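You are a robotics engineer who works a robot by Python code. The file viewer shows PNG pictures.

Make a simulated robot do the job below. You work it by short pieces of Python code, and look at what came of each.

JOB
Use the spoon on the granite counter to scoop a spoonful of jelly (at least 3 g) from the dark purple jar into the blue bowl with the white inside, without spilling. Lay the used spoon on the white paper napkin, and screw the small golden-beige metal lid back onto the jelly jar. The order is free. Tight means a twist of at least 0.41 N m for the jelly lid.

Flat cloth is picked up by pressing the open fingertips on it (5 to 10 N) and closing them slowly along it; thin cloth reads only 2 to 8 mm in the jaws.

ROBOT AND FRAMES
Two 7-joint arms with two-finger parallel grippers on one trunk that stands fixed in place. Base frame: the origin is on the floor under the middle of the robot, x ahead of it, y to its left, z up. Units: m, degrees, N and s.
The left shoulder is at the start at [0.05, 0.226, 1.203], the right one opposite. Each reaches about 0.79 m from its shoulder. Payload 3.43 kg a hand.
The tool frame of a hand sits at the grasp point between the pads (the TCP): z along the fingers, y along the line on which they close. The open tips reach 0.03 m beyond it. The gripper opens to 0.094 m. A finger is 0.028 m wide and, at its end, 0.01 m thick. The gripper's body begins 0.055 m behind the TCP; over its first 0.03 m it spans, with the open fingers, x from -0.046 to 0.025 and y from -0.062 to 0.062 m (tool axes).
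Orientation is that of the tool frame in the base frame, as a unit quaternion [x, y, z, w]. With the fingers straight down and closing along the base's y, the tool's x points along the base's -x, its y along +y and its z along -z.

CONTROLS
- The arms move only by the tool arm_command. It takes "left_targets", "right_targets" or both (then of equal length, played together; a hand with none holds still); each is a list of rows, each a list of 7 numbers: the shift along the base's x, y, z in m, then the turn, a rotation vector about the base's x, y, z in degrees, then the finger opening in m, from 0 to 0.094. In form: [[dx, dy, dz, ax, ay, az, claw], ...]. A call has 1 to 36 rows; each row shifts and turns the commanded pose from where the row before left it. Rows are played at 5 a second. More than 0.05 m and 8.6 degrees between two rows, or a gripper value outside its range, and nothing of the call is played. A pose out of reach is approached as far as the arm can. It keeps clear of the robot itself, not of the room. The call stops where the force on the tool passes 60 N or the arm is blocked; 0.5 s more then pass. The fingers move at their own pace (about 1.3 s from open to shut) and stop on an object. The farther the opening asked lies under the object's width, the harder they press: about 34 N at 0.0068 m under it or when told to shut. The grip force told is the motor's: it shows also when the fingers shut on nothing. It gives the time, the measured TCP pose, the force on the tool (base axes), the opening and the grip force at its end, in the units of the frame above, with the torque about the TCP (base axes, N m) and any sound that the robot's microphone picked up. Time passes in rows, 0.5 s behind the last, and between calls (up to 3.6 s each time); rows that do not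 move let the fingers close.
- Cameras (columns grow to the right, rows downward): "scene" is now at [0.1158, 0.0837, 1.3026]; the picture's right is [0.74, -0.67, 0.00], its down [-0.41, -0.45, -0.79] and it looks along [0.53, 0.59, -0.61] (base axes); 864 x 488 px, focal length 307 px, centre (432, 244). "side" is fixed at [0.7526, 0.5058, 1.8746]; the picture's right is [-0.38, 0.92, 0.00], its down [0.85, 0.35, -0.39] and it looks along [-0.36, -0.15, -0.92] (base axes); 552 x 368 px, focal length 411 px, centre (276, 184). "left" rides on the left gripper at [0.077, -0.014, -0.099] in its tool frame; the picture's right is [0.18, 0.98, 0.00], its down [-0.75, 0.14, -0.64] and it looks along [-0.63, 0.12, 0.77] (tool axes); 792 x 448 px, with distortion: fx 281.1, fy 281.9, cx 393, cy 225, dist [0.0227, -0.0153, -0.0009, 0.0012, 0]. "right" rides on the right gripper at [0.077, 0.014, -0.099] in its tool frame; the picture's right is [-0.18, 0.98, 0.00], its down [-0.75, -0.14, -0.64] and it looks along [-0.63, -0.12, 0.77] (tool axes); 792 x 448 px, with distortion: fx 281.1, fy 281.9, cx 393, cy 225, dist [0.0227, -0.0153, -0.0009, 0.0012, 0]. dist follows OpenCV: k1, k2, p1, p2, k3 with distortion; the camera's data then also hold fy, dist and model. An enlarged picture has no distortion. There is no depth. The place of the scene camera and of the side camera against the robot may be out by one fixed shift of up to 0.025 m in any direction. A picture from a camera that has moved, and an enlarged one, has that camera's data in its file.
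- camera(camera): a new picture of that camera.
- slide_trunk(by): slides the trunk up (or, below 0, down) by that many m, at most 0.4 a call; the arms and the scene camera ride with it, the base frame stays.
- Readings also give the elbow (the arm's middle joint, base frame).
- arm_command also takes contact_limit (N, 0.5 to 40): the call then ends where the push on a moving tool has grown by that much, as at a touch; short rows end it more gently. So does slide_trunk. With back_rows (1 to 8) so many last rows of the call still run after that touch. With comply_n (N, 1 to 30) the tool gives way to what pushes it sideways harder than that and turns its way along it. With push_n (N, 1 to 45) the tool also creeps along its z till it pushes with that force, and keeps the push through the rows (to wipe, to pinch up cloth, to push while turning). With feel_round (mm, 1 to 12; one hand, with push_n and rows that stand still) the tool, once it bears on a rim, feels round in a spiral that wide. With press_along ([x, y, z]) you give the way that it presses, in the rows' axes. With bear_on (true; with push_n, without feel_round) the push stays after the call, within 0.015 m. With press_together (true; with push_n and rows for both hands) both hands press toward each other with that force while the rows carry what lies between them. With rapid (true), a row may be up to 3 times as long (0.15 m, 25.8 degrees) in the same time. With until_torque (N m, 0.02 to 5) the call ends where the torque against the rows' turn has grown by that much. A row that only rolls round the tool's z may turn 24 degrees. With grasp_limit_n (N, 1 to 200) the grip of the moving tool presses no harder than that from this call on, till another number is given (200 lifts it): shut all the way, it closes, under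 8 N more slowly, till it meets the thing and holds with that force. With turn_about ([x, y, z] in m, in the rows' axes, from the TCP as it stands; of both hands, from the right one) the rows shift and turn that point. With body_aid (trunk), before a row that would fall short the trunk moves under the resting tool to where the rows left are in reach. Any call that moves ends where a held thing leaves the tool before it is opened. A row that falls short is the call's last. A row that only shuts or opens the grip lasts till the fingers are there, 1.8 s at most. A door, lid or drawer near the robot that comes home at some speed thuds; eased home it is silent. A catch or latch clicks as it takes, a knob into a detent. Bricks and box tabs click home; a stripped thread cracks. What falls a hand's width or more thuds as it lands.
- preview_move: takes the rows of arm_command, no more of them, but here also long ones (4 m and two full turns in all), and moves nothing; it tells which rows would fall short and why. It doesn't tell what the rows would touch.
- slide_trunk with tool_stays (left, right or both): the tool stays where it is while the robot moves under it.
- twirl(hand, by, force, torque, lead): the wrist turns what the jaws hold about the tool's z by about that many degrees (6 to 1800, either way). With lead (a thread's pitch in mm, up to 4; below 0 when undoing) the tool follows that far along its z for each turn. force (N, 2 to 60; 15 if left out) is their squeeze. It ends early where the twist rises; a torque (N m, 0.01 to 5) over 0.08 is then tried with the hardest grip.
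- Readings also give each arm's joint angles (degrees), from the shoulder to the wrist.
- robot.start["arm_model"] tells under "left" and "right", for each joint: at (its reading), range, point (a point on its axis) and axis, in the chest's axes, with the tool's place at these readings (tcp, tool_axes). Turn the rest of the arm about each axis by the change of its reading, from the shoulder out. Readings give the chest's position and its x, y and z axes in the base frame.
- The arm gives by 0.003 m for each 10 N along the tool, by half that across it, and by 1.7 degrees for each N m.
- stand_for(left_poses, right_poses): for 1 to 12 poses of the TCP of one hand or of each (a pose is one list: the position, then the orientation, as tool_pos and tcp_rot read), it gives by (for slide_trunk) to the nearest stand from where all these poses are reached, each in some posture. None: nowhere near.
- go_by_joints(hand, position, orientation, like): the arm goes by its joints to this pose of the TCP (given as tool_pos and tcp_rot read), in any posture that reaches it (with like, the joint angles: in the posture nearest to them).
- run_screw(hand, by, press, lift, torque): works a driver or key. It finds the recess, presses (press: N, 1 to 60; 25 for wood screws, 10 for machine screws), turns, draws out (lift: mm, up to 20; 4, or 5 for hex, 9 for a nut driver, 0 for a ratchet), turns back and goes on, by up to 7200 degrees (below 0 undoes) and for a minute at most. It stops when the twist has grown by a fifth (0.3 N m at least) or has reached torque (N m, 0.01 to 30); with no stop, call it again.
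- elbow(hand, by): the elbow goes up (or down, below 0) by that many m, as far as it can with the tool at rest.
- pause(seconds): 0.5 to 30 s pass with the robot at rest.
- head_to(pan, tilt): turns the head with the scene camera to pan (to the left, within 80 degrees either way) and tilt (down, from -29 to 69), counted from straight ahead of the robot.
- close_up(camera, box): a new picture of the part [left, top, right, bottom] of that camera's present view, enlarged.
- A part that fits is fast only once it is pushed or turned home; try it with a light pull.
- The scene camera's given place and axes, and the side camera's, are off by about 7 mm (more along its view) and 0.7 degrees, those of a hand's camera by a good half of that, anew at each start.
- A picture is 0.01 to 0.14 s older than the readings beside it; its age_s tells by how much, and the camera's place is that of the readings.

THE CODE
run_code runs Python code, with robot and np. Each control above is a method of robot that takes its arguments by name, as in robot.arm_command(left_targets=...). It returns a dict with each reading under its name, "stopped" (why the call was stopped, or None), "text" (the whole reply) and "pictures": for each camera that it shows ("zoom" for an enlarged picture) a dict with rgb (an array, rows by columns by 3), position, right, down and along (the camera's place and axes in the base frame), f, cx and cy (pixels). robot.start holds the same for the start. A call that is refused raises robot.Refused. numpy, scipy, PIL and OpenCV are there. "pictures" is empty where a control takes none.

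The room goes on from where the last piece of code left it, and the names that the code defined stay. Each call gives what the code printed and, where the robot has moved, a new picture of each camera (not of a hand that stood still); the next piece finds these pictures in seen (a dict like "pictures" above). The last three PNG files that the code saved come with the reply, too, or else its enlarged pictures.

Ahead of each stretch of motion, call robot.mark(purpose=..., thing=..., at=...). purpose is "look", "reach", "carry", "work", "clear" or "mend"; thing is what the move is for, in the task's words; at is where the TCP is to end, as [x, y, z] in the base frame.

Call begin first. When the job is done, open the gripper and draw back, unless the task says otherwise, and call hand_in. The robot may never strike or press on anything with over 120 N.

Request:
begin()

```text
The code runs in /workdir/runs/start0.
time_s: 0.0
left_tool_pos: [0.257, 0.3197, 1.2195]
left_tcp_rot: [-0.001, 1.0, -0.001, 0.001]
left_ft_force: [0.5, 0.2, 0.6]
left_ft_torque: [0.01, 0.02, 0.02]
left_finger_gap: 0.0942
left_finger_force: 0.0
left_joint angles: [15.4, 115.3, 19.6, 126.0, -48.3, 101.3, -138.6]
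left_elbow: [0.0318, 0.4957, 1.3374]
right_tool_pos: [0.3427, 0.0591, 1.2891]
right_tcp_rot: [0.0, 1.0, 0.001, -0.001]
right_ft_force: [-0.1, -0.7, -0.1]
right_ft_torque: [0.02, 0.01, 0.04]
right_finger_gap: 0.0938
right_finger_force: 0.0
right_joint angles: [126.4, 1.9, -80.5, 77.1, -55.5, 106.3, -96.6]
right_elbow: [0.2912, -0.2164, 1.3842]
trunk travel left (down, up): [-0.23, 0.037]
chest position: [0.0002, 0.0004, 1.2023]
chest axes: [[1.0, 0.0, 0.0], [0.0, 1.0, 0.0], [0.0, 0.0, 1.0]]
head pan, tilt: [47.8, 37.4]
at 0 s; pictures: scene, right, left, side
```

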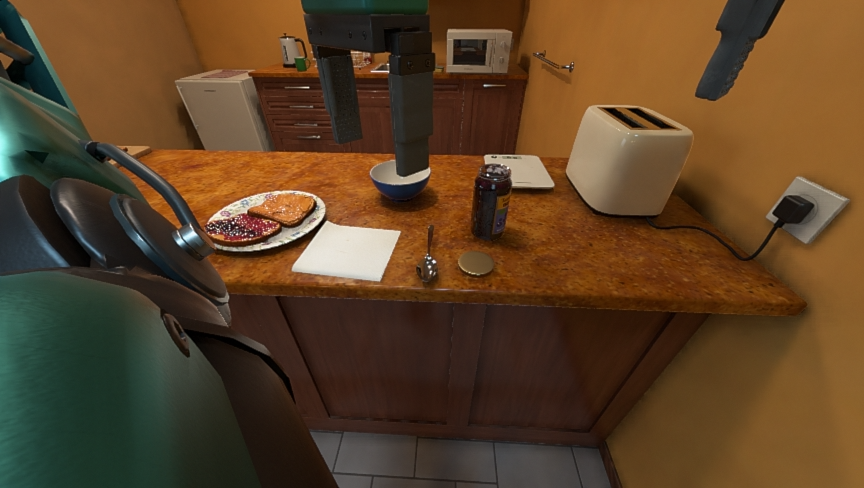

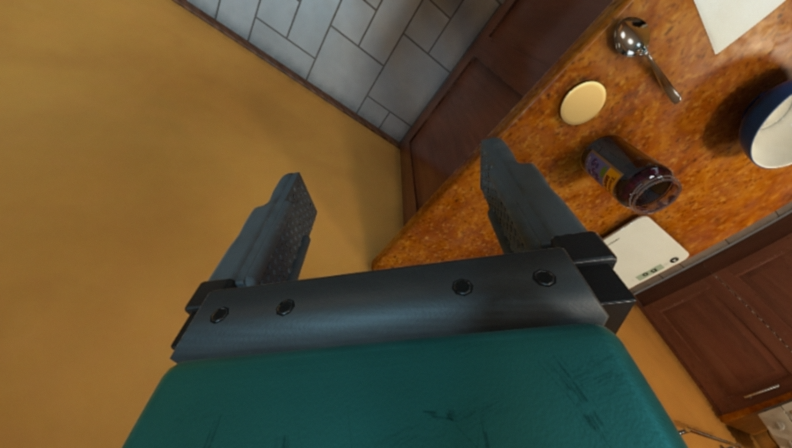

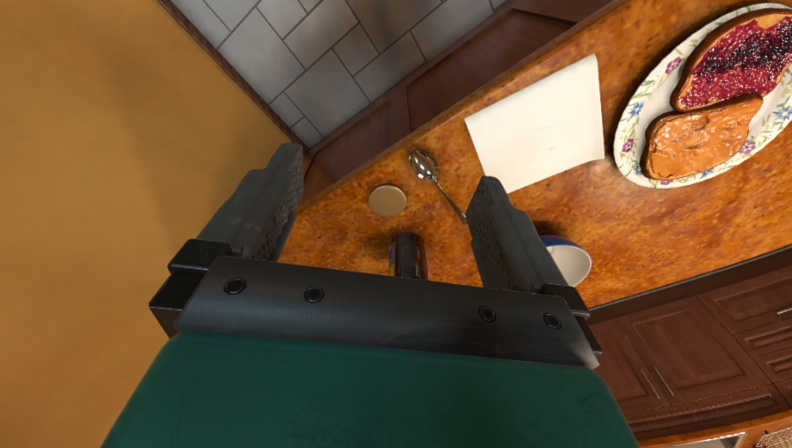

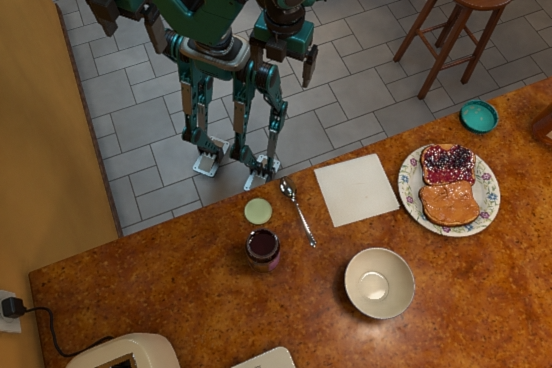

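```python
import numpy as np, cv2
from PIL import Image
S=robot.start
print(S.keys())
for k,p in S['pictures'].items():
    print(k,{a:(b if a!='rgb' else b.shape) for a,b in p.items()})
print(S['arm_model'])
z1=robot.close_up(camera='scene',box=[400,150,560,295])
z2=robot.close_up(camera='side',box=[225,165,345,285])
z3=robot.close_up(camera='right',box=[540,0,720,230])
print(z1['text'])
```

```text
dict_keys(['stopped', 'text', 'time_s', 'left_tool_pos', 'left_tcp_rot', 'left_ft_force', 'left_ft_torque', 'left_finger_gap', 'left_finger_force', 'left_joint angles', 'left_elbow', 'right_tool_pos', 'right_tcp_rot', 'right_ft_force', 'right_ft_torque', 'right_finger_gap', 'right_finger_force', 'right_joint angles', 'right_elbow', 'trunk travel left (down, up)', 'chest position', 'chest axes', 'head pan, tilt', 'pictures', 'arm_model'])
scene {'position': array([0.1158, 0.0837, 1.3026]), 'right': array([ 0.7412, -0.6712,  0.    ]), 'down': array([-0.408 , -0.4506, -0.7941]), 'along': array([ 0.533 ,  0.5886, -0.6079]), 'f': 306.6, 'cx': 432.0, 'cy': 244.0, 'age_s': 0.042, 'rgb': (488, 864, 3)}
right {'position': array([0.264 , 0.072 , 1.3891]), 'right': array([0.1848, 0.9827, 0.0011]), 'down': array([ 0.7529, -0.1422,  0.6426]), 'along': array([ 0.6317, -0.118 , -0.7662]), 'f': 281.1, 'cx': 393.0, 'cy': 225.0, 'fy': 281.9, 'dist': array([ 0.0227, -0.0153, -0.0009,  0.0012,  0.    ]), 'model': 'radial', 'age_s': 0.037, 'rgb': (448, 792, 3)}
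left {'position': array([0.1781, 0.3061, 1.3183]), 'right': array([-1.860e-01,  9.825e-01,  6.000e-04]), 'down': array([0.7526, 0.142 , 0.643 ]), 'along': array([ 0.6317,  0.1201, -0.7659]), 'f': 281.1, 'cx': 393.0, 'cy': 225.0, 'fy': 281.9, 'dist': array([ 0.0227, -0.0153, -0.0009,  0.0012,  0.    ]), 'model': 'radial', 'age_s': 0.017, 'rgb': (448, 792, 3)}
side {'position': array([0.7526, 0.5058, 1.8746]), 'right': array([-0.3806,  0.9247,  0.    ]), 'down': array([ 0.8529,  0.3511, -0.3863]), 'along': array([-0.3572, -0.147 , -0.9224]), 'f': 410.7, 'cx': 276.0, 'cy': 184.0, 'age_s': 0.038, 'rgb': (368, 552, 3)}
{'left': {'at': [15.4, 115.29, 19.63, 126.02, -48.29, 101.3, -138.56], 'range': [[-66.0, 170.0], [-23.0, 147.0], [-147.0, 147.0], [2.0, 144.0], [-164.0, 164.0], [-115.0, 115.0], [-172.0, 172.0]], 'point': [[0.05, 0.1612, 0.0], [0.05, 0.2256, 0.0], [0.0397, 0.308, 0.0375], [0.0321, 0.4974, 0.136], [0.1092, 0.4494, 0.1676], [0.2563, 0.3199, 0.207], [0.2564, 0.3199, 0.152]], 'axis': [[0.0, -1.0, 0.0], [0.9641, 0.0, 0.2656], [0.1135, -0.9042, -0.4119], [0.5501, 0.4024, -0.7317], [-0.7359, 0.6478, -0.1971], [0.6607, 0.7506, 0.0002], [-0.001, 0.0006, 1.0]], 'slides': [False, False, False, False, False, False, False], 'tcp': [0.2565, 0.3198, 0.017], 'tool_axes': [[-1.0, -0.0015, -0.001], [-0.0015, 1.0, -0.0006], [0.001, -0.0006, -1.0]]}, 'right': {'at': [126.43, 1.89, -80.5, 77.06, -55.45, 106.26, -96.6], 'range': [[-66.0, 170.0], [-23.0, 147.0], [-147.0, 147.0], [2.0, 144.0], [-164.0, 164.0], [-115.0, 115.0], [-172.0, 172.0]], 'point': [[0.05, -0.1612, 0.0], [0.05, -0.2256, 0.0], [0.1233, -0.2286, 0.0541], [0.2929, -0.2159, 0.1833], [0.3192, -0.1313, 0.2207], [0.3412, 0.0593, 0.2769], [0.3413, 0.0593, 0.2219]], 'axis': [[0.0, -1.0, 0.0], [0.5938, 0.0, -0.8046], [0.8042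, -0.033, 0.5935], [-0.5901, -0.1649, 0.7903], [0.1101, 0.9533, 0.2812], [-0.9934, 0.1148, -0.0002], [0.0003, 0.0011, -1.0]], 'slides': [False, False, False, False, False, False, False], 'tcp': [0.3413, 0.0595, 0.0869], 'tool_axes': [[-1.0, -0.0002, -0.0003], [-0.0002, 1.0, 0.0011], [0.0003, 0.0011, -1.0]]}}
3.37 times; it has an f, cx and cy of its own
at 0 s; pictures: 002_zoom.png, 003_zoom.png, 004_zoom.png
```

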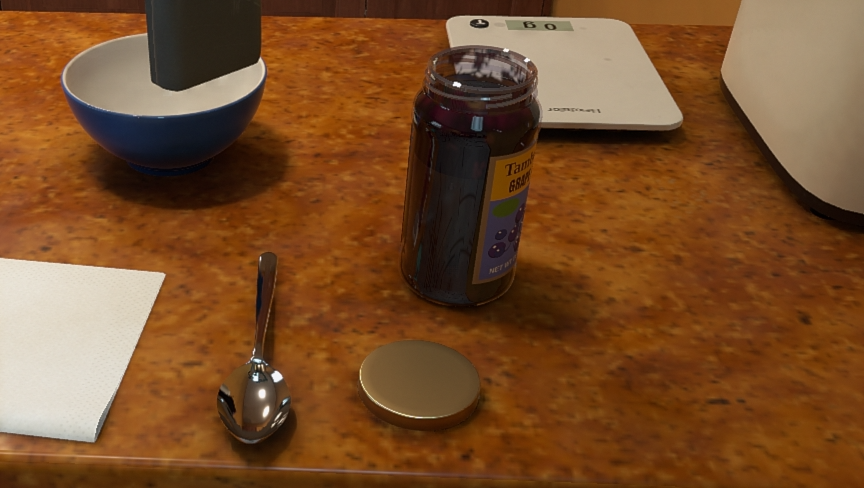

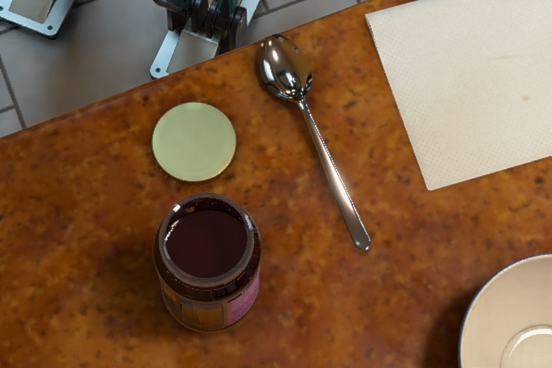

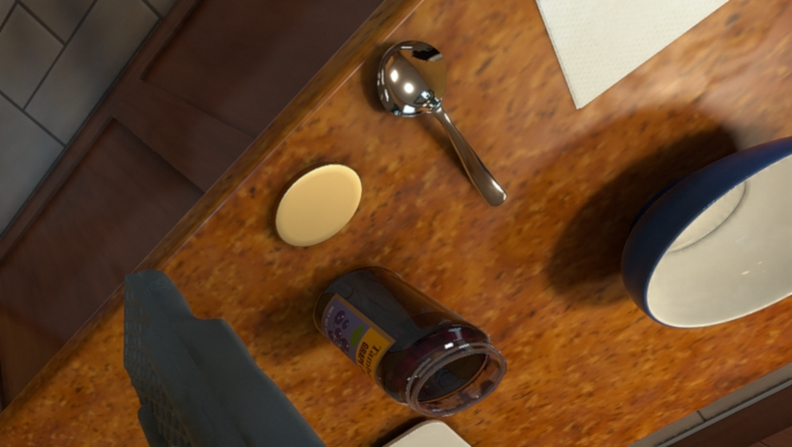

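```python
def P(z): 
    return z['pictures']['zoom'] if 'pictures' in z else z
def ray(p,u,v):
    p=P(p)
    if 'dist' in p and p['dist'] is not None and np.any(p['dist']):
        K=np.array([[p['f'],0,p['cx']],[0,p.get('fy',p['f']),p['cy']],[0,0,1]])
        x,y=cv2.undistortPoints(np.array([[[u,v]]],float),K,np.array(p['dist'],float)).ravel()
    else:
        x=(u-p['cx'])/p['f']; y=(v-p['cy'])/p.get('fy',p['f'])
    d=x*np.array(p['right'])+y*np.array(p['down'])+np.array(p['along'])
    return np.array(p['position'],float), d/np.linalg.norm(d)
def onz(p,u,v,z):
    o,d=ray(p,u,v); return o+d*(z-o[2])/d[2]
def tri(*obs):
    A=np.zeros((3,3));b=np.zeros(3);R=[]
    for p,u,v in obs:
        o,d=ray(p,u,v);M=np.eye(3)-np.outer(d,d);A+=M;b+=M@o;R.append((o,M))
    X=np.linalg.solve(A,b)
    return X,[round(float(np.linalg.norm(M@(X-o)))*1000,1) for o,M in R]
def proj(p,X):
    p=P(p);X=np.atleast_2d(X)-np.array(p['position'])
    c=np.stack([X@np.array(p['right']),X@np.array(p['down']),X@np.array(p['along'])],1)
    K=np.array([[p['f'],0,p['cx']],[0,p.get('fy',p['f']),p['cy']],[0,0,1]])
    dist=np.array(p['dist'],float) if p.get('dist') is not None else np.zeros(5)
    return cv2.projectPoints(c,np.zeros(3),np.zeros(3),K,dist)[0].reshape(-1,2)
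np.set_printoptions(precision=4,suppress=True)
z4=robot.close_up(camera='left',box=[350,110,530,280])
z5=robot.close_up(camera='side',box=[300,140,440,330])
z6=robot.close_up(camera='scene',box=[280,150,440,295])
for z in (z1,z2,z3,z4): print({a:(b if a!='rgb' else b.shape) for a,b in P(z).items()})
```

```text
{'position': array([0.1158, 0.0837, 1.3026]), 'right': array([ 0.7412, -0.6712,  0.    ]), 'down': array([-0.408 , -0.4506, -0.7941]), 'along': array([ 0.533 ,  0.5886, -0.6079]), 'f': 1031.8, 'cx': 270.5, 'cy': 316.4, 'age_s': 0.042, 'rgb': (488, 864, 3)}
{'position': array([0.7526, 0.5058, 1.8746]), 'right': array([-0.3806,  0.9247,  0.    ]), 'down': array([ 0.8529,  0.3511, -0.3863]), 'along': array([-0.3572, -0.147 , -0.9224]), 'f': 1259.4, 'cx': 248.4, 'cy': 58.3, 'age_s': 0.038, 'rgb': (368, 552, 3)}
{'position': array([0.264 , 0.072 , 1.3891]), 'right': array([0.1848, 0.9827, 0.0011]), 'down': array([ 0.7529, -0.1422,  0.6426]), 'along': array([ 0.6317, -0.118 , -0.7662]), 'f': 541.4, 'cx': -43.7, 'cy': 436.7, 'age_s': 0.037, 'rgb': (447, 792, 3)}
{'position': array([0.1781, 0.3061, 1.3183]), 'right': array([-0.186 ,  0.9825,  0.0006]), 'down': array([0.7526, 0.142 , 0.643 ]), 'along': array([ 0.6317,  0.1201, -0.7659]), 'f': 743.8, 'cx': 272.8, 'cy': 301.9, 'age_s': 0.017, 'rgb': (447, 792, 3)}
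at 0 s; pictures: 005_zoom.png, 006_zoom.png, 007_zoom.png
```

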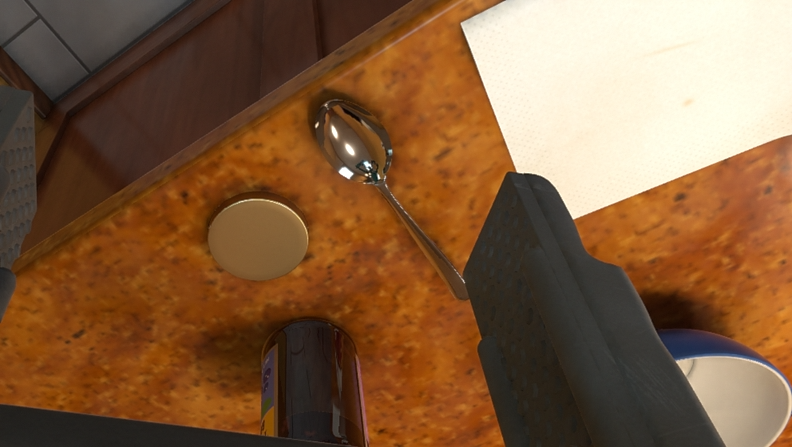

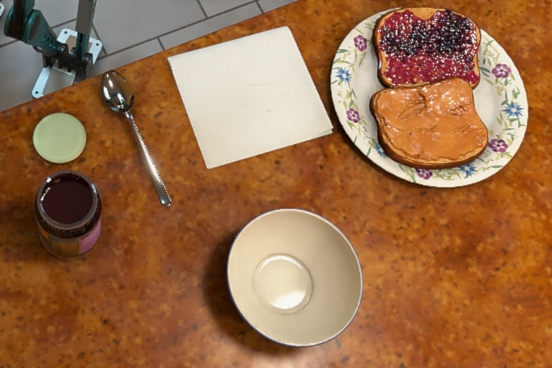

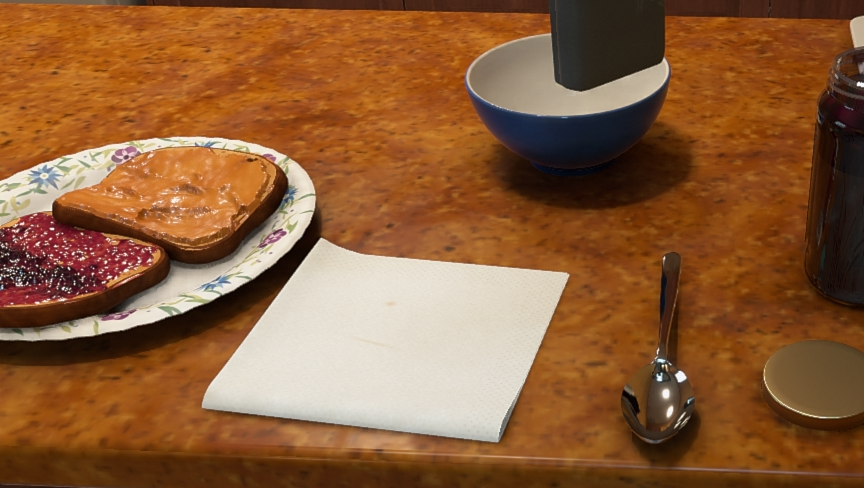

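```python
pts={
'lid':[(z1,420,379),(z2,194,141),(z3,319,205),(z4,258,239)],
'sp_end':[(z1,268,253),(z2,366,250),(z3,500,205)],
'sp_tip':[(z1,250,442),(z2,273,35),(z3,392,44),(z4,327,100)],
'sp_neck':[(z1,257,361),(z2,301,101),(z3,438,110),(z4,380,184)],
'nap_c1':[(z1,165,273),(z2,428,190),(z3,578,108)],
'nap_c2':[(z1,95,441),(z2,365,15),(z4,461,23)],
'jar_top':[(z1,483,69),(z2,206,238),(z3,457,381)],
'napspot':[(z6,390,303),(z2,526,98),(z4,688,102)],
}
for k,o in pts.items():
    print(k,*tri(*o))
    hs=[x for x in o if x[0] in (z3,z4)] if False else [x for x in o if x[0] is z3 or x[0] is z4]
    if len(hs)==2: print('   hands',*tri(*hs))
```

```text
lid [0.4624 0.3455 0.922 ] [8.4, 5.9, 4.3, 7.6]
   hands [0.4647 0.3505 0.9071] [0.0, 0.0]
sp_end [0.4934 0.4998 0.9178] [6.2, 2.9, 5.9]
sp_tip [0.3557 0.3674 0.9282] [8.2, 3.8, 5.5, 6.0]
   hands [0.3549 0.3714 0.9148] [0.8, 0.8]
sp_neck [0.4018 0.4112 0.9301] [6.8, 4.3, 3.4, 6.2]
   hands [0.4039 0.4173 0.9157] [0.5, 0.5]
nap_c1 [0.4284 0.5279 0.9166] [6.8, 3.4, 7.1]
nap_c2 [0.3053 0.431  0.92  ] [5.1, 4.7, 7.2]
jar_top [0.5628 0.4002 1.0576] [7.0, 3.9, 7.5]
napspot [0.3246 0.5768 0.9186] [5.8, 4.2, 7.4]
at 0 s; pictures: none, as the robot has not moved
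```

```python
j1=robot.close_up(camera='scene',box=[452,160,532,241])
j2=robot.close_up(camera='side',box=[232,218,292,278])
j3=robot.close_up(camera='right',box=[575,130,695,220])
```

```text
at 0 s; pictures: 008_zoom.png, 009_zoom.png, 010_zoom.png
```

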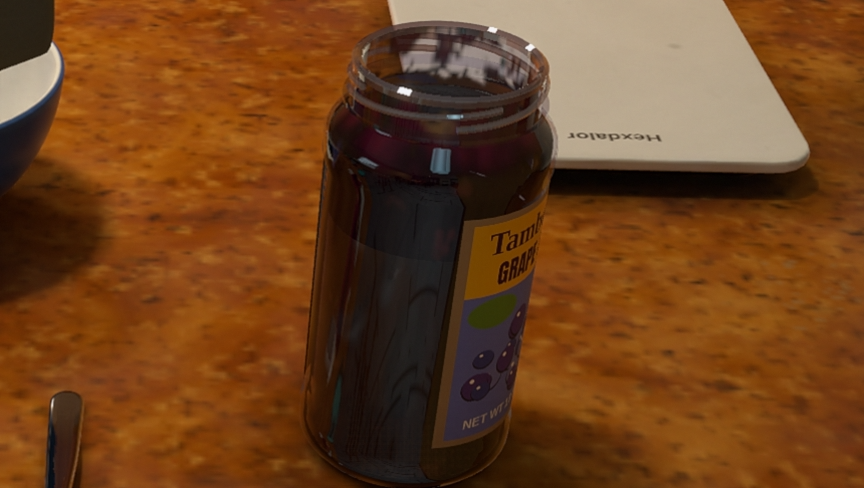

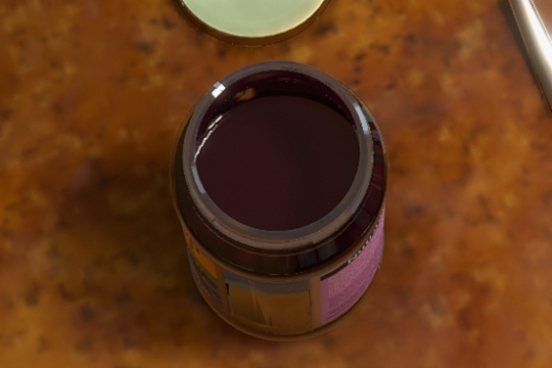

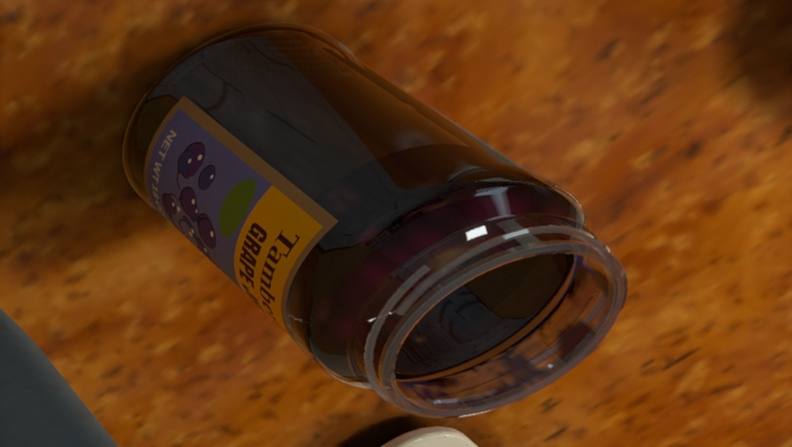

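```python
s1=robot.close_up(camera='scene',box=[410,212,490,293])
s2=robot.close_up(camera='side',box=[262,174,332,252])
s3=robot.close_up(camera='right',box=[595,10,700,108])
s4=robot.close_up(camera='left',box=[365,142,485,228])
Image.fromarray(P(s2)['rgb']).resize((1104,736),Image.LANCZOS).save('a.png')
Image.fromarray(P(s3)['rgb']).save('b.png')
Image.fromarray(np.vstack([P(s1)['rgb'][:,:792],P(s4)['rgb'][:,:792]])).save('c.png')
```

```text
at 0 s; pictures: a.png, b.png, c.png
```

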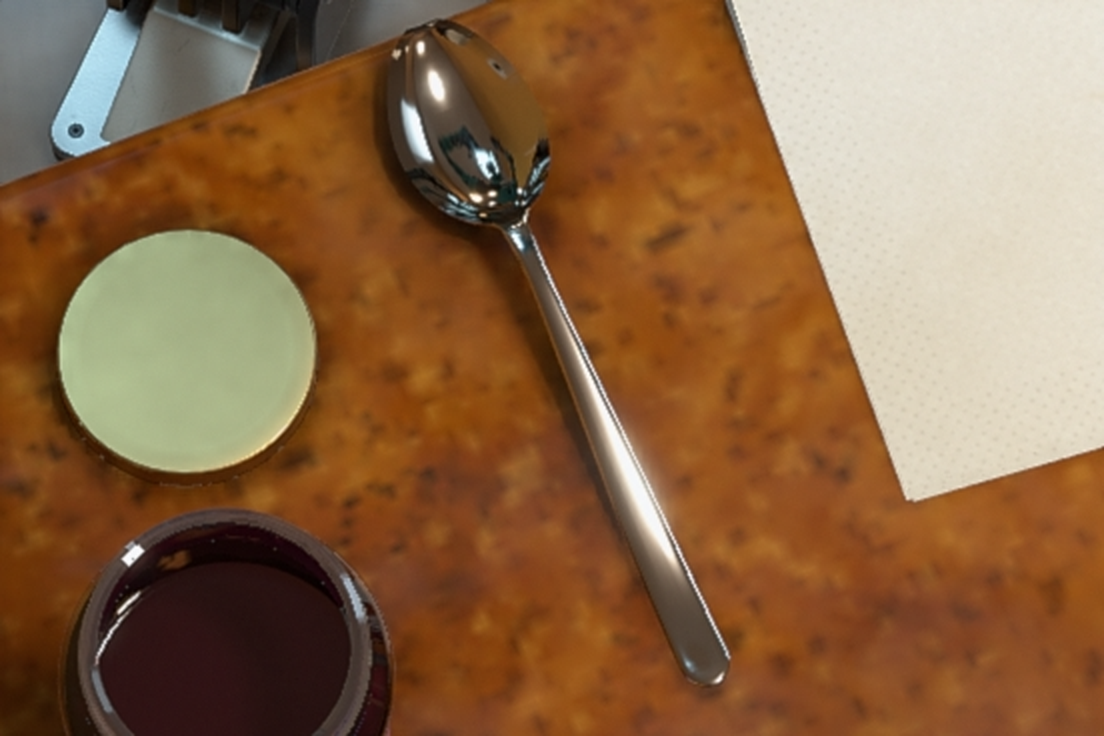

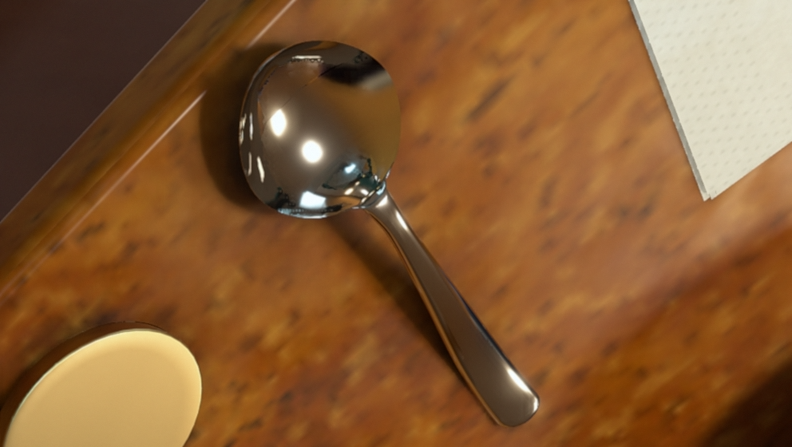

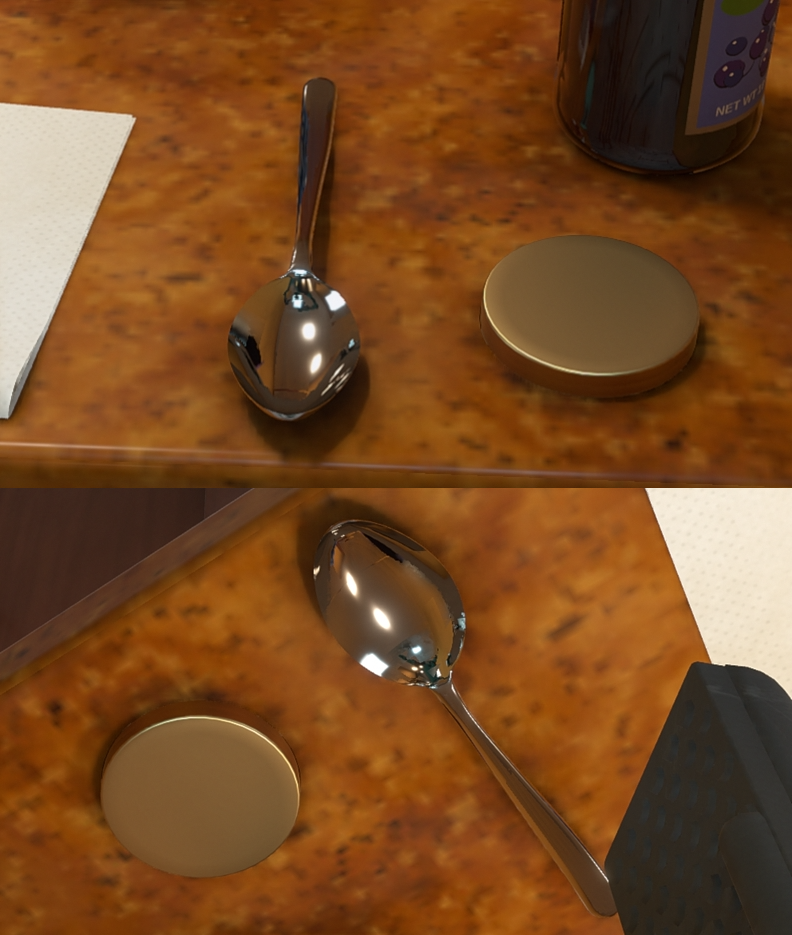

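```python
def tiles(cam,boxes): return [P(robot.close_up(camera=cam,box=b)) for b in boxes]
T={}
T['scene']=tiles('scene',[[x,y,x+216,y+122] for x in (180,380,580) for y in (110,200)])
T['side']=tiles('side',[[x,y,x+138,y+92] for x in (30,155,280,405) for y in (110,193,276)])
T['right']=tiles('right',[[x,y,x+198,y+112] for x in (420,594) for y in (0,100,200)])
T['left']=tiles('left',[[x,y,x+198,y+112] for x in (270,432,594) for y in (0,100,200)])
X0,Y0,RES,NX,NY=0.15,0.0,0.0005,1500,1900
def ortho(ts,z):
    gx,gy=np.meshgrid(X0+RES*np.arange(NX),Y0+RES*np.arange(NY))
    out=np.zeros((NY,NX,3),np.uint8)
    for p in ts:
        D=np.stack([gx,gy,np.full_like(gx,z)],-1)-p['position']
        w=D@p['along'];u=p['f']*(D@p['right'])/w+p['cx']-.5;v=p['f']*(D@p['down'])/w+p['cy']-.5
        h,wd=p['rgb'].shape[:2]
        m=(w>0)&(u>1)&(u<wd-2)&(v>1)&(v<h-2)
        im=cv2.remap(p['rgb'],u.astype(np.float32),v.astype(np.float32),cv2.INTER_LINEAR)
        out[m]=im[m]
    return out
O={k:ortho(T[k],0.90) for k in T}
big=np.vstack([np.hstack([O['scene'],O['side']]),np.hstack([O['right'],O['left']])])
Image.fromarray(big).resize((1200,1520),Image.LANCZOS).save('o.png')
```

```text
at 0 s; pictures: o.png
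```

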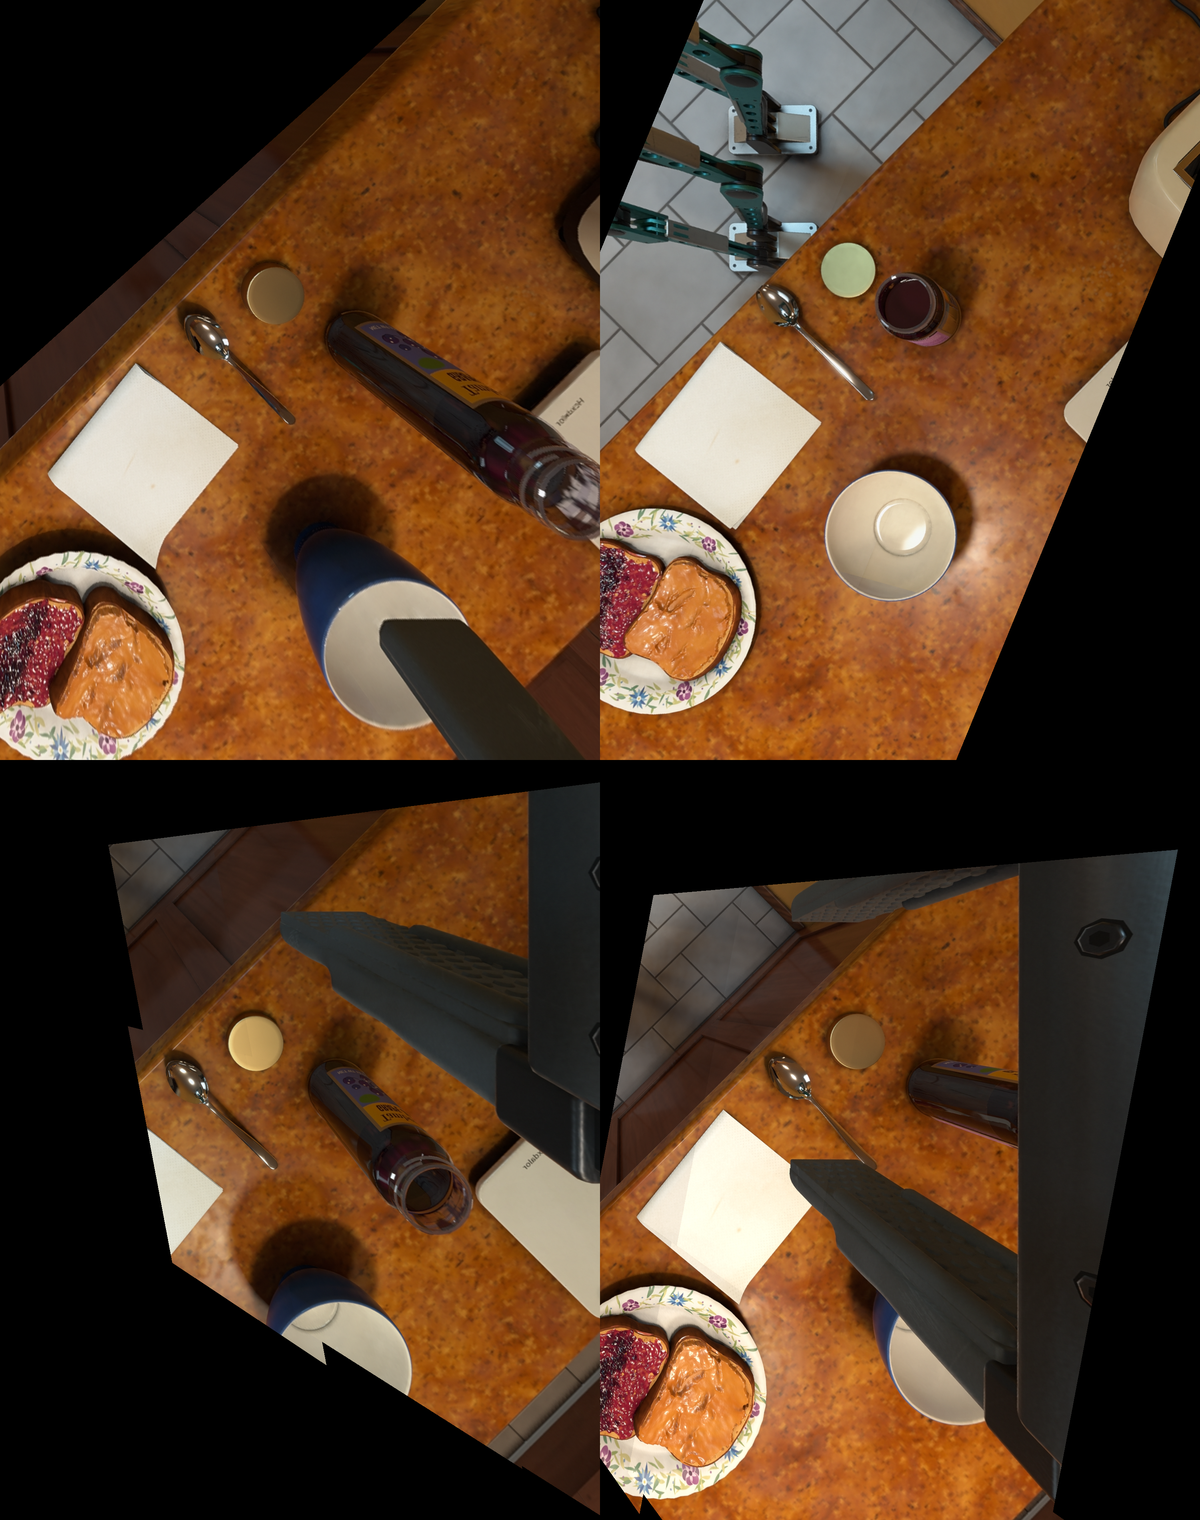

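```python
from scipy.spatial.transform import Rotation as Ro
from scipy.optimize import least_squares
def hp(im):
    g=np.log(im.astype(np.float32)[...,:2].sum(-1)+10)
    return cv2.GaussianBlur(g,(0,0),1.5)-cv2.GaussianBlur(g,(0,0),8)
def gmask(im):
    h=cv2.cvtColor(im,cv2.COLOR_RGB2HSV)
    return ((h[...,0]>5)&(h[...,0]<22)&(h[...,1]>140)&(h[...,2]>50))
def match(A,B,step=60,r=36,s=90,th=0.6):
    a,b=hp(A),hp(B);ma,mb=gmask(A),gmask(B);out=[]
    for y in range(r+s,NY-r-s,step):
        for x in range(r+s,NX-r-s,step):
            if ma[y-r:y+r,x-r:x+r].mean()<0.98: continue
            res=cv2.matchTemplate(b[y-r-s:y+r+s+1,x-r-s:x+r+s+1],a[y-r:y+r+1,x-r:x+r+1],cv2.TM_CCOEFF_NORMED)
            _,mx,_,(i,j)=cv2.minMaxLoc(res)
            if mx<th or i in(0,2*s) or j in (0,2*s): continue
            di=0.5*(res[j,i-1]-res[j,i+1])/(res[j,i-1]-2*mx+res[j,i+1]);dj=0.5*(res[j-1,i]-res[j+1,i])/(res[j-1,i]-2*mx+res[j+1,i])
            xb,yb=x+i-s,y+j-s
            if mb[yb-r:yb+r,xb-r:xb+r].mean()<0.95: continue
            out.append([X0+RES*x,Y0+RES*y,X0+RES*(xb+di),Y0+RES*(yb+dj),mx])
    return np.array(out)
def camdirs(p,xy,z):
    D=np.c_[xy,np.full(len(xy),z)]-p['position']
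    c=D@np.stack([p['right'],p['down'],p['along']],1)
    return c/c[:,2:]
M=[]
import itertools
for a,b in itertools.combinations(['side','scene','left','right'],2):
    m=match(O[a],O[b])
    H,inl=cv2.findHomography(m[:,:2],m[:,2:4],cv2.RANSAC,0.001)
    m=m[inl.ravel()>0]
    print(a,b,len(inl),len(m),(m[:,2:4]-m[:,:2]).mean(0))
    M.append((a,T[a][0],camdirs(T[a][0],m[:,:2],0.9),b,T[b][0],camdirs(T[b][0],m[:,2:4],0.9)))
names=['scene','side','left','right']
def pose(p,c):
    R=np.stack([p['right'],p['down'],p['along']],1)
    return p['position']+R@c[:3], R@Ro.from_rotvec(c[3:]).as_matrix()
def hit(p,c,d,z):
    o,R=pose(p,c);w=d@R.T
    return (o+w*((z-o[2])/w[:,2:]))[:,:2]
def resid(x,extra=None):
    C={n:x[6*i:6*i+6] for i,n in enumerate(names)};z=x[24];r=[]
    for a,pa,da,b,pb,db in M:
        r.append(((hit(pa,C[a],da,z)-hit(pb,C[b],db,z))/0.0006).ravel())
    for n in names:
        sp,sr=(0.012,0.7) if n in('scene','side') else (0.003,0.3)
        r.append(C[n][:3]/sp);r.append(C[n][3:]/np.radians(sr))
    if extra: r.append(extra(C,z,x[25:]))
    return np.concatenate(r)
sol=least_squares(resid,np.r_[np.zeros(24),0.9],x_scale=0.01)
cov=np.linalg.inv(sol.jac.T@sol.jac);sd=np.sqrt(np.diag(cov))
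for i,n in enumerate(names): print(n,sol.x[6*i:6*i+3]*1000,np.degrees(sol.x[6*i+3:6*i+6]),sd[6*i:6*i+3]*1000)
print(sol.x[24],sd[24],np.std(sol.fun[:-24])*0.6)
f1=robot.close_up(camera='scene',box=[300,40,460,190])
f2=robot.close_up(camera='scene',box=[660,10,800,110])
f3=robot.close_up(camera='side',box=[230,20,350,110])
```

```text
side scene 156 152 [0.0252 0.025 ]
side left 74 72 [-0.0003  0.0123]
side right 58 57 [0.0021 0.0109]
scene left 83 81 [-0.0222 -0.0146]
scene right 98 97 [-0.0237 -0.0145]
left right 23 22 [ 0.0012 -0.0023]
scene [ 1.0953 14.2965 -0.1502] [ 0.2149 -0.2312 -0.1631] [2.1588 2.7471 2.2833]
side [-0.3286  5.6292 13.8322] [ 0.2877  0.2835 -0.4441] [3.1023 4.6448 7.8139]
left [-0.129  -0.72   -1.8491] [-0.3807 -0.5145 -0.0104] [2.445  2.1882 2.0856]
right [1.283  1.8176 0.6334] [ 0.0864  0.0939 -0.0904] [2.4189 2.1814 2.0886]
0.9085091056637192 0.005464610410153608 0.12105836537101025
at 0 s; pictures: 048_zoom.png, 049_zoom.png, 050_zoom.png
```

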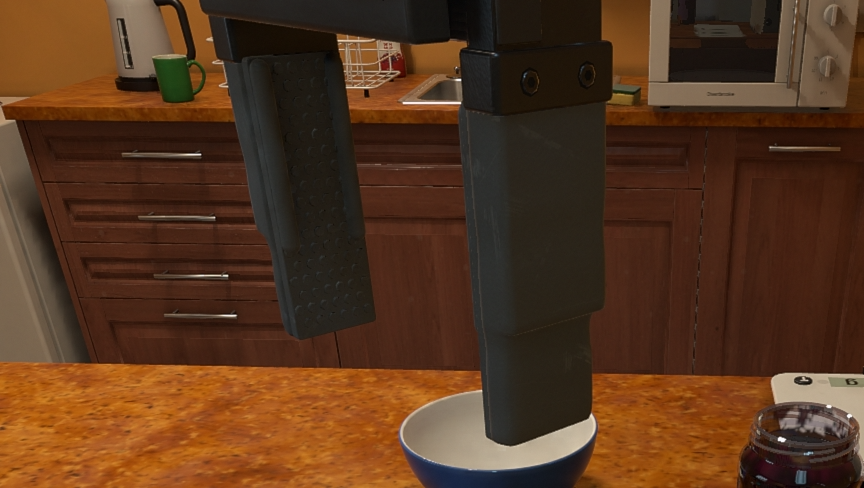

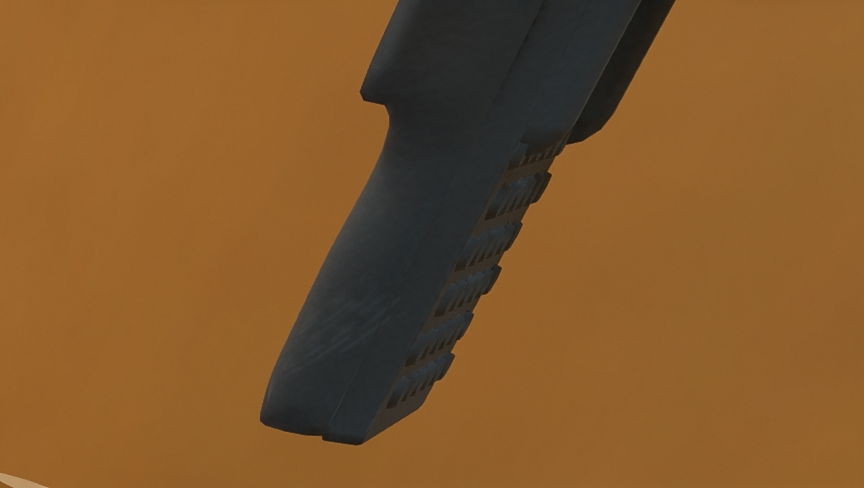

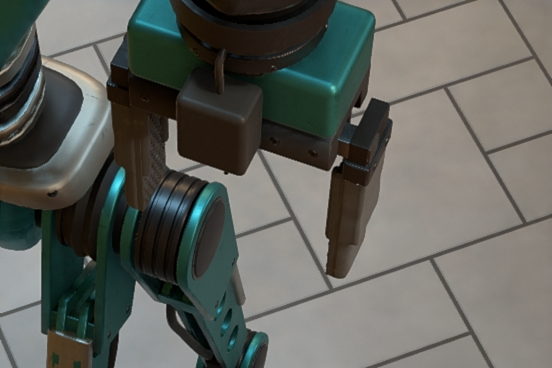

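```python
CAL={n:sol.x[6*i:6*i+6] for i,n in enumerate(names)}
def cor(p,n):
    p=dict(P(p));o,R=pose(p,CAL[n]);p['position']=o;p['right'],p['down'],p['along']=R.T;return p
def tool(r,h): return np.array(r[h+'_tool_pos']),Ro.from_quat(r[h+'_tcp_rot']).as_matrix()
def tips(r,h):
    o,R=tool(r,h);g=r[h+'_finger_gap']/2
    return np.array([o+R@np.array([sx*0.014,sy*g,0.03]) for sy in(-1,1) for sx in(-1,1)])
def draw(p,Xs,col=(0,255,0),im=None,rad=2):
    im=P(p)['rgb'].copy() if im is None else im
    for u,v in proj(p,Xs):
        if abs(u)<5000 and abs(v)<5000: cv2.circle(im,(int(u),int(v)),rad,col,-1)
    return im
def gam(im,g=0.6): return (255*(im/255.)**g).astype(np.uint8)
f4=robot.close_up(camera='left',box=[260,120,530,240])
f5=robot.close_up(camera='right',box=[260,120,530,240])
Image.fromarray(np.vstack([gam(draw(cor(f4,'left'),tips(S,'left'))),gam(draw(cor(f5,'right'),tips(S,'right')))])).save('a.png')
Image.fromarray(np.vstack([gam(draw(cor(f1,'scene'),tips(S,'left'))),gam(draw(cor(f2,'scene'),tips(S,'right')))])).save('b.png')
Image.fromarray(gam(draw(cor(f3,'side'),tips(S,'left')))).save('c.png')
for f,n,h in((f4,'left','left'),(f5,'right','right'),(f1,'scene','left'),(f2,'scene','right'),(f3,'side','left')): print(proj(cor(f,n),tips(S,h)).round(1).tolist())
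```

```text
[[130.8, 260.4], [127.2, 121.8], [609.5, 331.5], [663.7, 211.4]]
[[173.0, 319.8], [117.9, 196.7], [654.7, 246.7], [657.9, 104.1]]
[[557.8, 390.3], [471.6, 419.7], [368.4, 306.3], [288.7, 326.1]]
[[1989.5, 546.6], [2130.6, 628.5], [434.5, 365.5], [372.6, 400.0]]
[[148.8, 203.3], [171.3, 161.3], [327.6, 265.1], [348.2, 221.7]]
at 0 s; pictures: a.png, b.png, c.png
```

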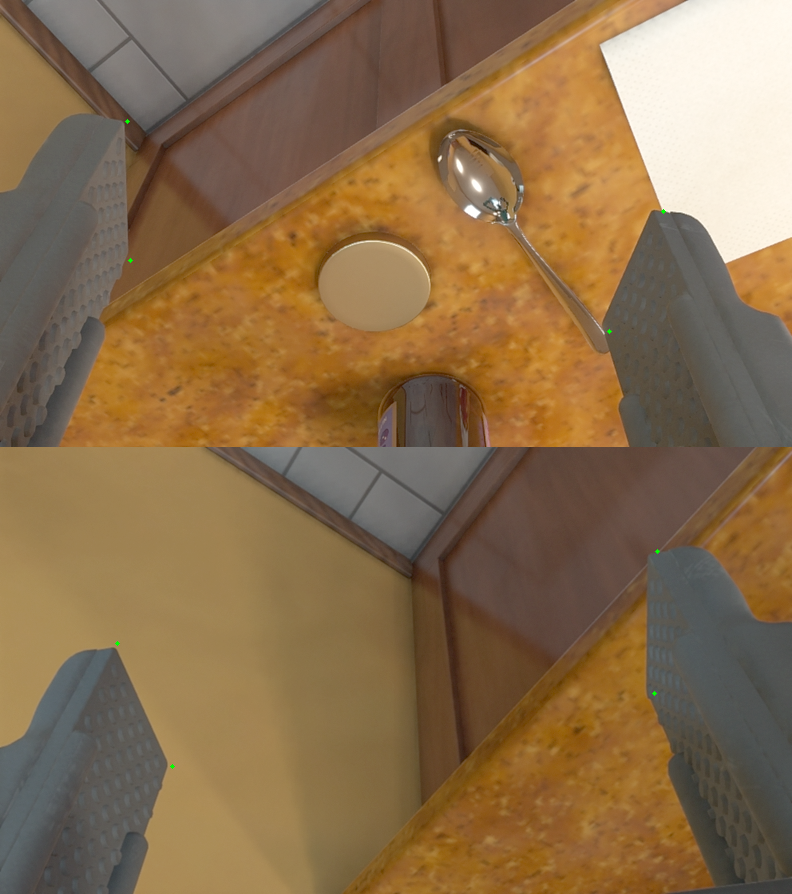

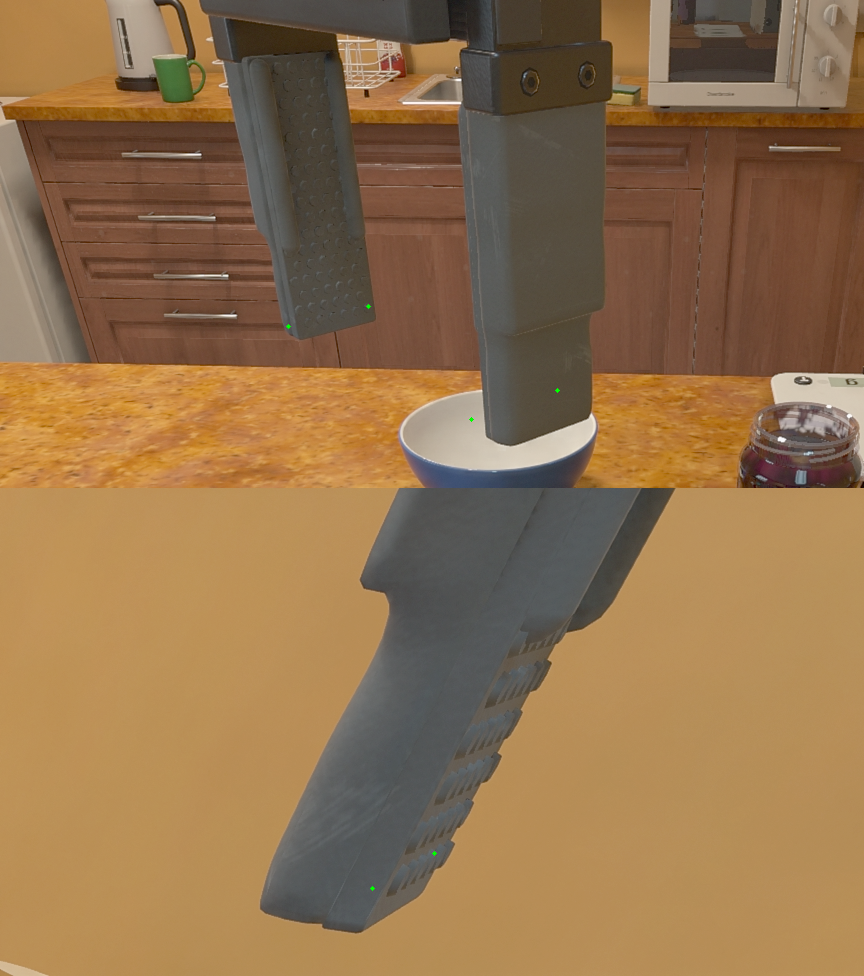

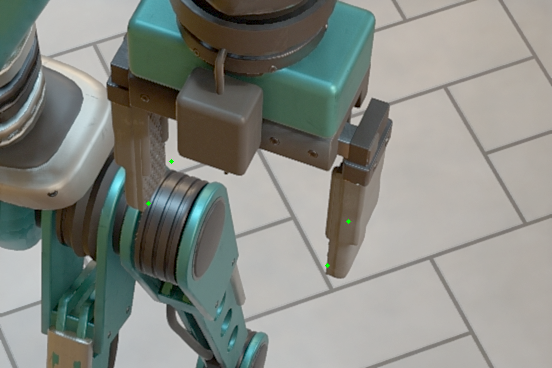

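```python
tl,tr=tips(S,'left'),tips(S,'right')
FO=[(f4,'left',tl[0],128,255),(f4,'left',tl[1],124,119),(f4,'left',tl[2],603,326),(f4,'left',tl[3],653,208),
    (f5,'right',tr[0],168,318),(f5,'right',tr[1],116,200),(f5,'right',tr[2],647,248),(f5,'right',tr[3],649,107),
    (f1,'scene',tl[2],376,321),(f1,'scene',tl[3],299,340),(f2,'scene',tr[2],423,407),(f2,'scene',tr[3],361,445),
    (f3,'side',tl[2],326,274),(f3,'side',tl[0],145,211)]
def extra(C,z,e):
    r=[]
    for p,n,X,u,v in FO:
        p=P(p);o,R=pose(p,C[n]);c=R.T@(X-o)
        sg=0.002 if n=='side' else 0.001
        r+=[(c[0]-c[2]*(u-p['cx'])/p['f'])/sg,(c[1]-c[2]*(v-p['cy'])/p['f'])/sg]
    return np.array(r)
sol=least_squares(resid,sol.x,x_scale=0.01,args=(extra,))
cov=np.linalg.inv(sol.jac.T@sol.jac);sd=np.sqrt(np.diag(cov))
for i,n in enumerate(names): print(n,sol.x[6*i:6*i+3]*1000,np.degrees(sol.x[6*i+3:6*i+6]),sd[6*i:6*i+3]*1000)
print(sol.x[24],sd[24],sol.fun[-28:].round(1))
CAL={n:sol.x[6*i:6*i+6] for i,n in enumerate(names)};ZC=sol.x[24]
c1,c2,c3,c4=cor(s1,'scene'),cor(s2,'side'),cor(s3,'right'),cor(s4,'left')
J1,J2,J3=cor(j1,'scene'),cor(j2,'side'),cor(j3,'right')
def circ(obs,x0,fixz=None):
    def f(x):
        z=x[2] if fixz is None else fixz
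        return [np.linalg.norm(onz(p,u,v,z)[:2]-x[:2])-x[3] for p,L in obs for u,v in L]
    s=least_squares(f,x0,x_scale=0.01);return s.x,np.std(s.fun)*1000
print('lid',circ([(c1,[(484,297),(699,312),(585,235),(597,375)]),(c2,[(30,176),(158,174),(93,115),(95,236)]),(c4,[(101,305),(299,308),(198,229),(203,389)])],[.46,.35,.92,.03]))
print('jar rim outer',circ([(J1,[(352,57),(550,76),(440,21),(460,110)]),(J2,[(183,156),(374,155),(277,61),(279,243)]),(J3,[(381,375),(627,288),(560,244),(448,417)])],[.56,.4,1.05,.03]))
print('jar rim inner',circ([(J2,[(194,156),(362,153),(277,70),(278,231)]),(J3,[(395,368),(614,292),(556,253),(452,404)])],[.56,.4,1.05,.03]))
print('tip',tri((c1,291,420),(c2,214,10.5),(c4,333,35)))
print('neck',tri((c1,302,272),(c2,257,113),(c3,377,198),(c4,444,194)))
print('end',tri((c1,320,78),(c2,356,342),(c3,527,423),(c4,611,427)))
Z1,Z2,Z3,Z4,Z5,Z6=cor(z1,'scene'),cor(z2,'side'),cor(z3,'right'),cor(z4,'left'),cor(z5,'side'),cor(z6,'scene')
print('bowl',circ([(Z5,[(227,272),(363,282),(291,208),(298,347)]),(Z6,[(465,80),(671,70),(570,117),(545,34)])],[.52,.67,.98,.07]))
print('napkin',[onz(Z5,u,v,ZC+.002) for u,v in((167,57),(288,26),(333,131),(208,168))])
print('edge',[onz(cor(S['pictures']['side'],'side'),u,v,ZC) for u,v in((29,272),(250,190),(552,79))])
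```

```text
scene [-0.7123 11.127  -2.4487] [ 0.2155 -0.2274 -0.1583] [0.6449 0.4203 0.508 ]
side [ 0.7281  2.107  12.9233] [ 0.2899  0.2918 -0.4375] [1.3335 1.7223 1.8694]
left [ 0.7536  0.679  -5.6125] [-0.3868 -0.5189 -0.0036] [0.5128 0.4165 0.5125]
right [ 2.2364  2.5296 -3.3381] [ 0.0785  0.0929 -0.081 ] [0.3906 0.4403 0.5606]
0.9135694084438772 0.0010156929024878049 [ 0.9  0.   0.9  0.1 -0.5 -0.2 -0.1 -0.2  1.1 -0.2  0.7 -0.6 -0.8 -0.5
 -0.7 -0.  -0.2 -0.7 -0.7 -0.3  0.9 -0.4  0.9 -0.4 -0.3 -0.3  0.3  0. ]
lid (array([0.4608, 0.3462, 0.9229, 0.0329]), np.float64(0.25714463692820516))
jar rim outer (array([0.5602, 0.4031, 1.0564, 0.0311]), np.float64(1.1961868597644976))
jar rim inner (array([0.5595, 0.4032, 1.0565, 0.027 ]), np.float64(0.5346998665911964))
tip (array([0.3543, 0.3673, 0.9265]), [1.7, 2.0, 0.4])
neck (array([0.3989, 0.4118, 0.9288]), [0.8, 0.3, 0.6, 0.7])
end (array([0.4886, 0.5015, 0.9165]), [0.7, 0.5, 0.7, 0.4])
bowl (array([0.525 , 0.6569, 0.9819, 0.0746]), np.float64(0.3344907529353121))
napkin [array([0.3014, 0.4301, 0.9156]), array([0.1956, 0.5633, 0.9156]), array([0.3165, 0.6601, 0.9156]), array([0.4238, 0.5304, 0.9156])]
edge [array([ 0.7965, -0.0798,  0.9136]), array([0.4152, 0.3034, 0.9136]), array([-0.2266,  0.9527,  0.9136])]
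at 0 s; pictures: none, as the robot has not moved
```

```python
TIP=np.array([0.3543,0.3673,0]);U=np.array([1,1,0])/2**.5;V=np.array([-1,1,0])/2**.5
def rect(p,o,a,b,ar,br,res=0.0002):
    A,B=np.meshgrid(np.arange(*ar,res),np.arange(*br,res))
    D=o+A[...,None]*a+B[...,None]*b-p['position']
    w=D@p['along'];u=p['f']*(D@p['right'])/w+p['cx']-.5;v=p['f']*(D@p['down'])/w+p['cy']-.5
    return cv2.remap(p['rgb'],u.astype(np.float32),v.astype(np.float32),cv2.INTER_CUBIC)
rows=[]
for p in (c1,c2,c3,c4):
    im=gam(rect(p,TIP+[0,0,0.924],U,V,(-0.02,0.22),(-0.03,0.03)),0.7)
    for k in range(0,22): 
        x=100+50*k;cv2.line(im,(x,0),(x,10 if k%5 else 25),(0,255,0),1);cv2.circle(im,(x,150),1,(0,255,0),-1)
    rows.append(im)
Image.fromarray(np.vstack(rows)).save('a.png')
JAR=np.array([0.5598,0.4032]);ZR=1.0565
def ring(c,z,r,n=40):
    t=np.linspace(0,2*np.pi,n,endpoint=False);return np.c_[c[0]+r*np.cos(t),c[1]+r*np.sin(t),np.full(n,z)]
ims=[]
for p in (J1,J2,J3):
    im=gam(p['rgb'],0.45)
    im=draw(p,ring(JAR,ZR,0.027),im=im,rad=1)
    im=draw(p,ring(JAR,1.005,0.033),(0,255,255),im=im,rad=1)
    im=draw(p,ring(JAR,0.921,0.036),(255,255,0),im=im,rad=1)
    im=draw(p,ring(JAR,1.025,0.036),(255,255,0),im=im,rad=1)
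    ims.append(im)
Image.fromarray(np.vstack([ims[0][:,:792],ims[2]])).save('b.png')
Image.fromarray(ims[1]).resize((1104,736),Image.LANCZOS).save('c.png')
```

```text
at 0 s; pictures: a.png, b.png, c.png
```

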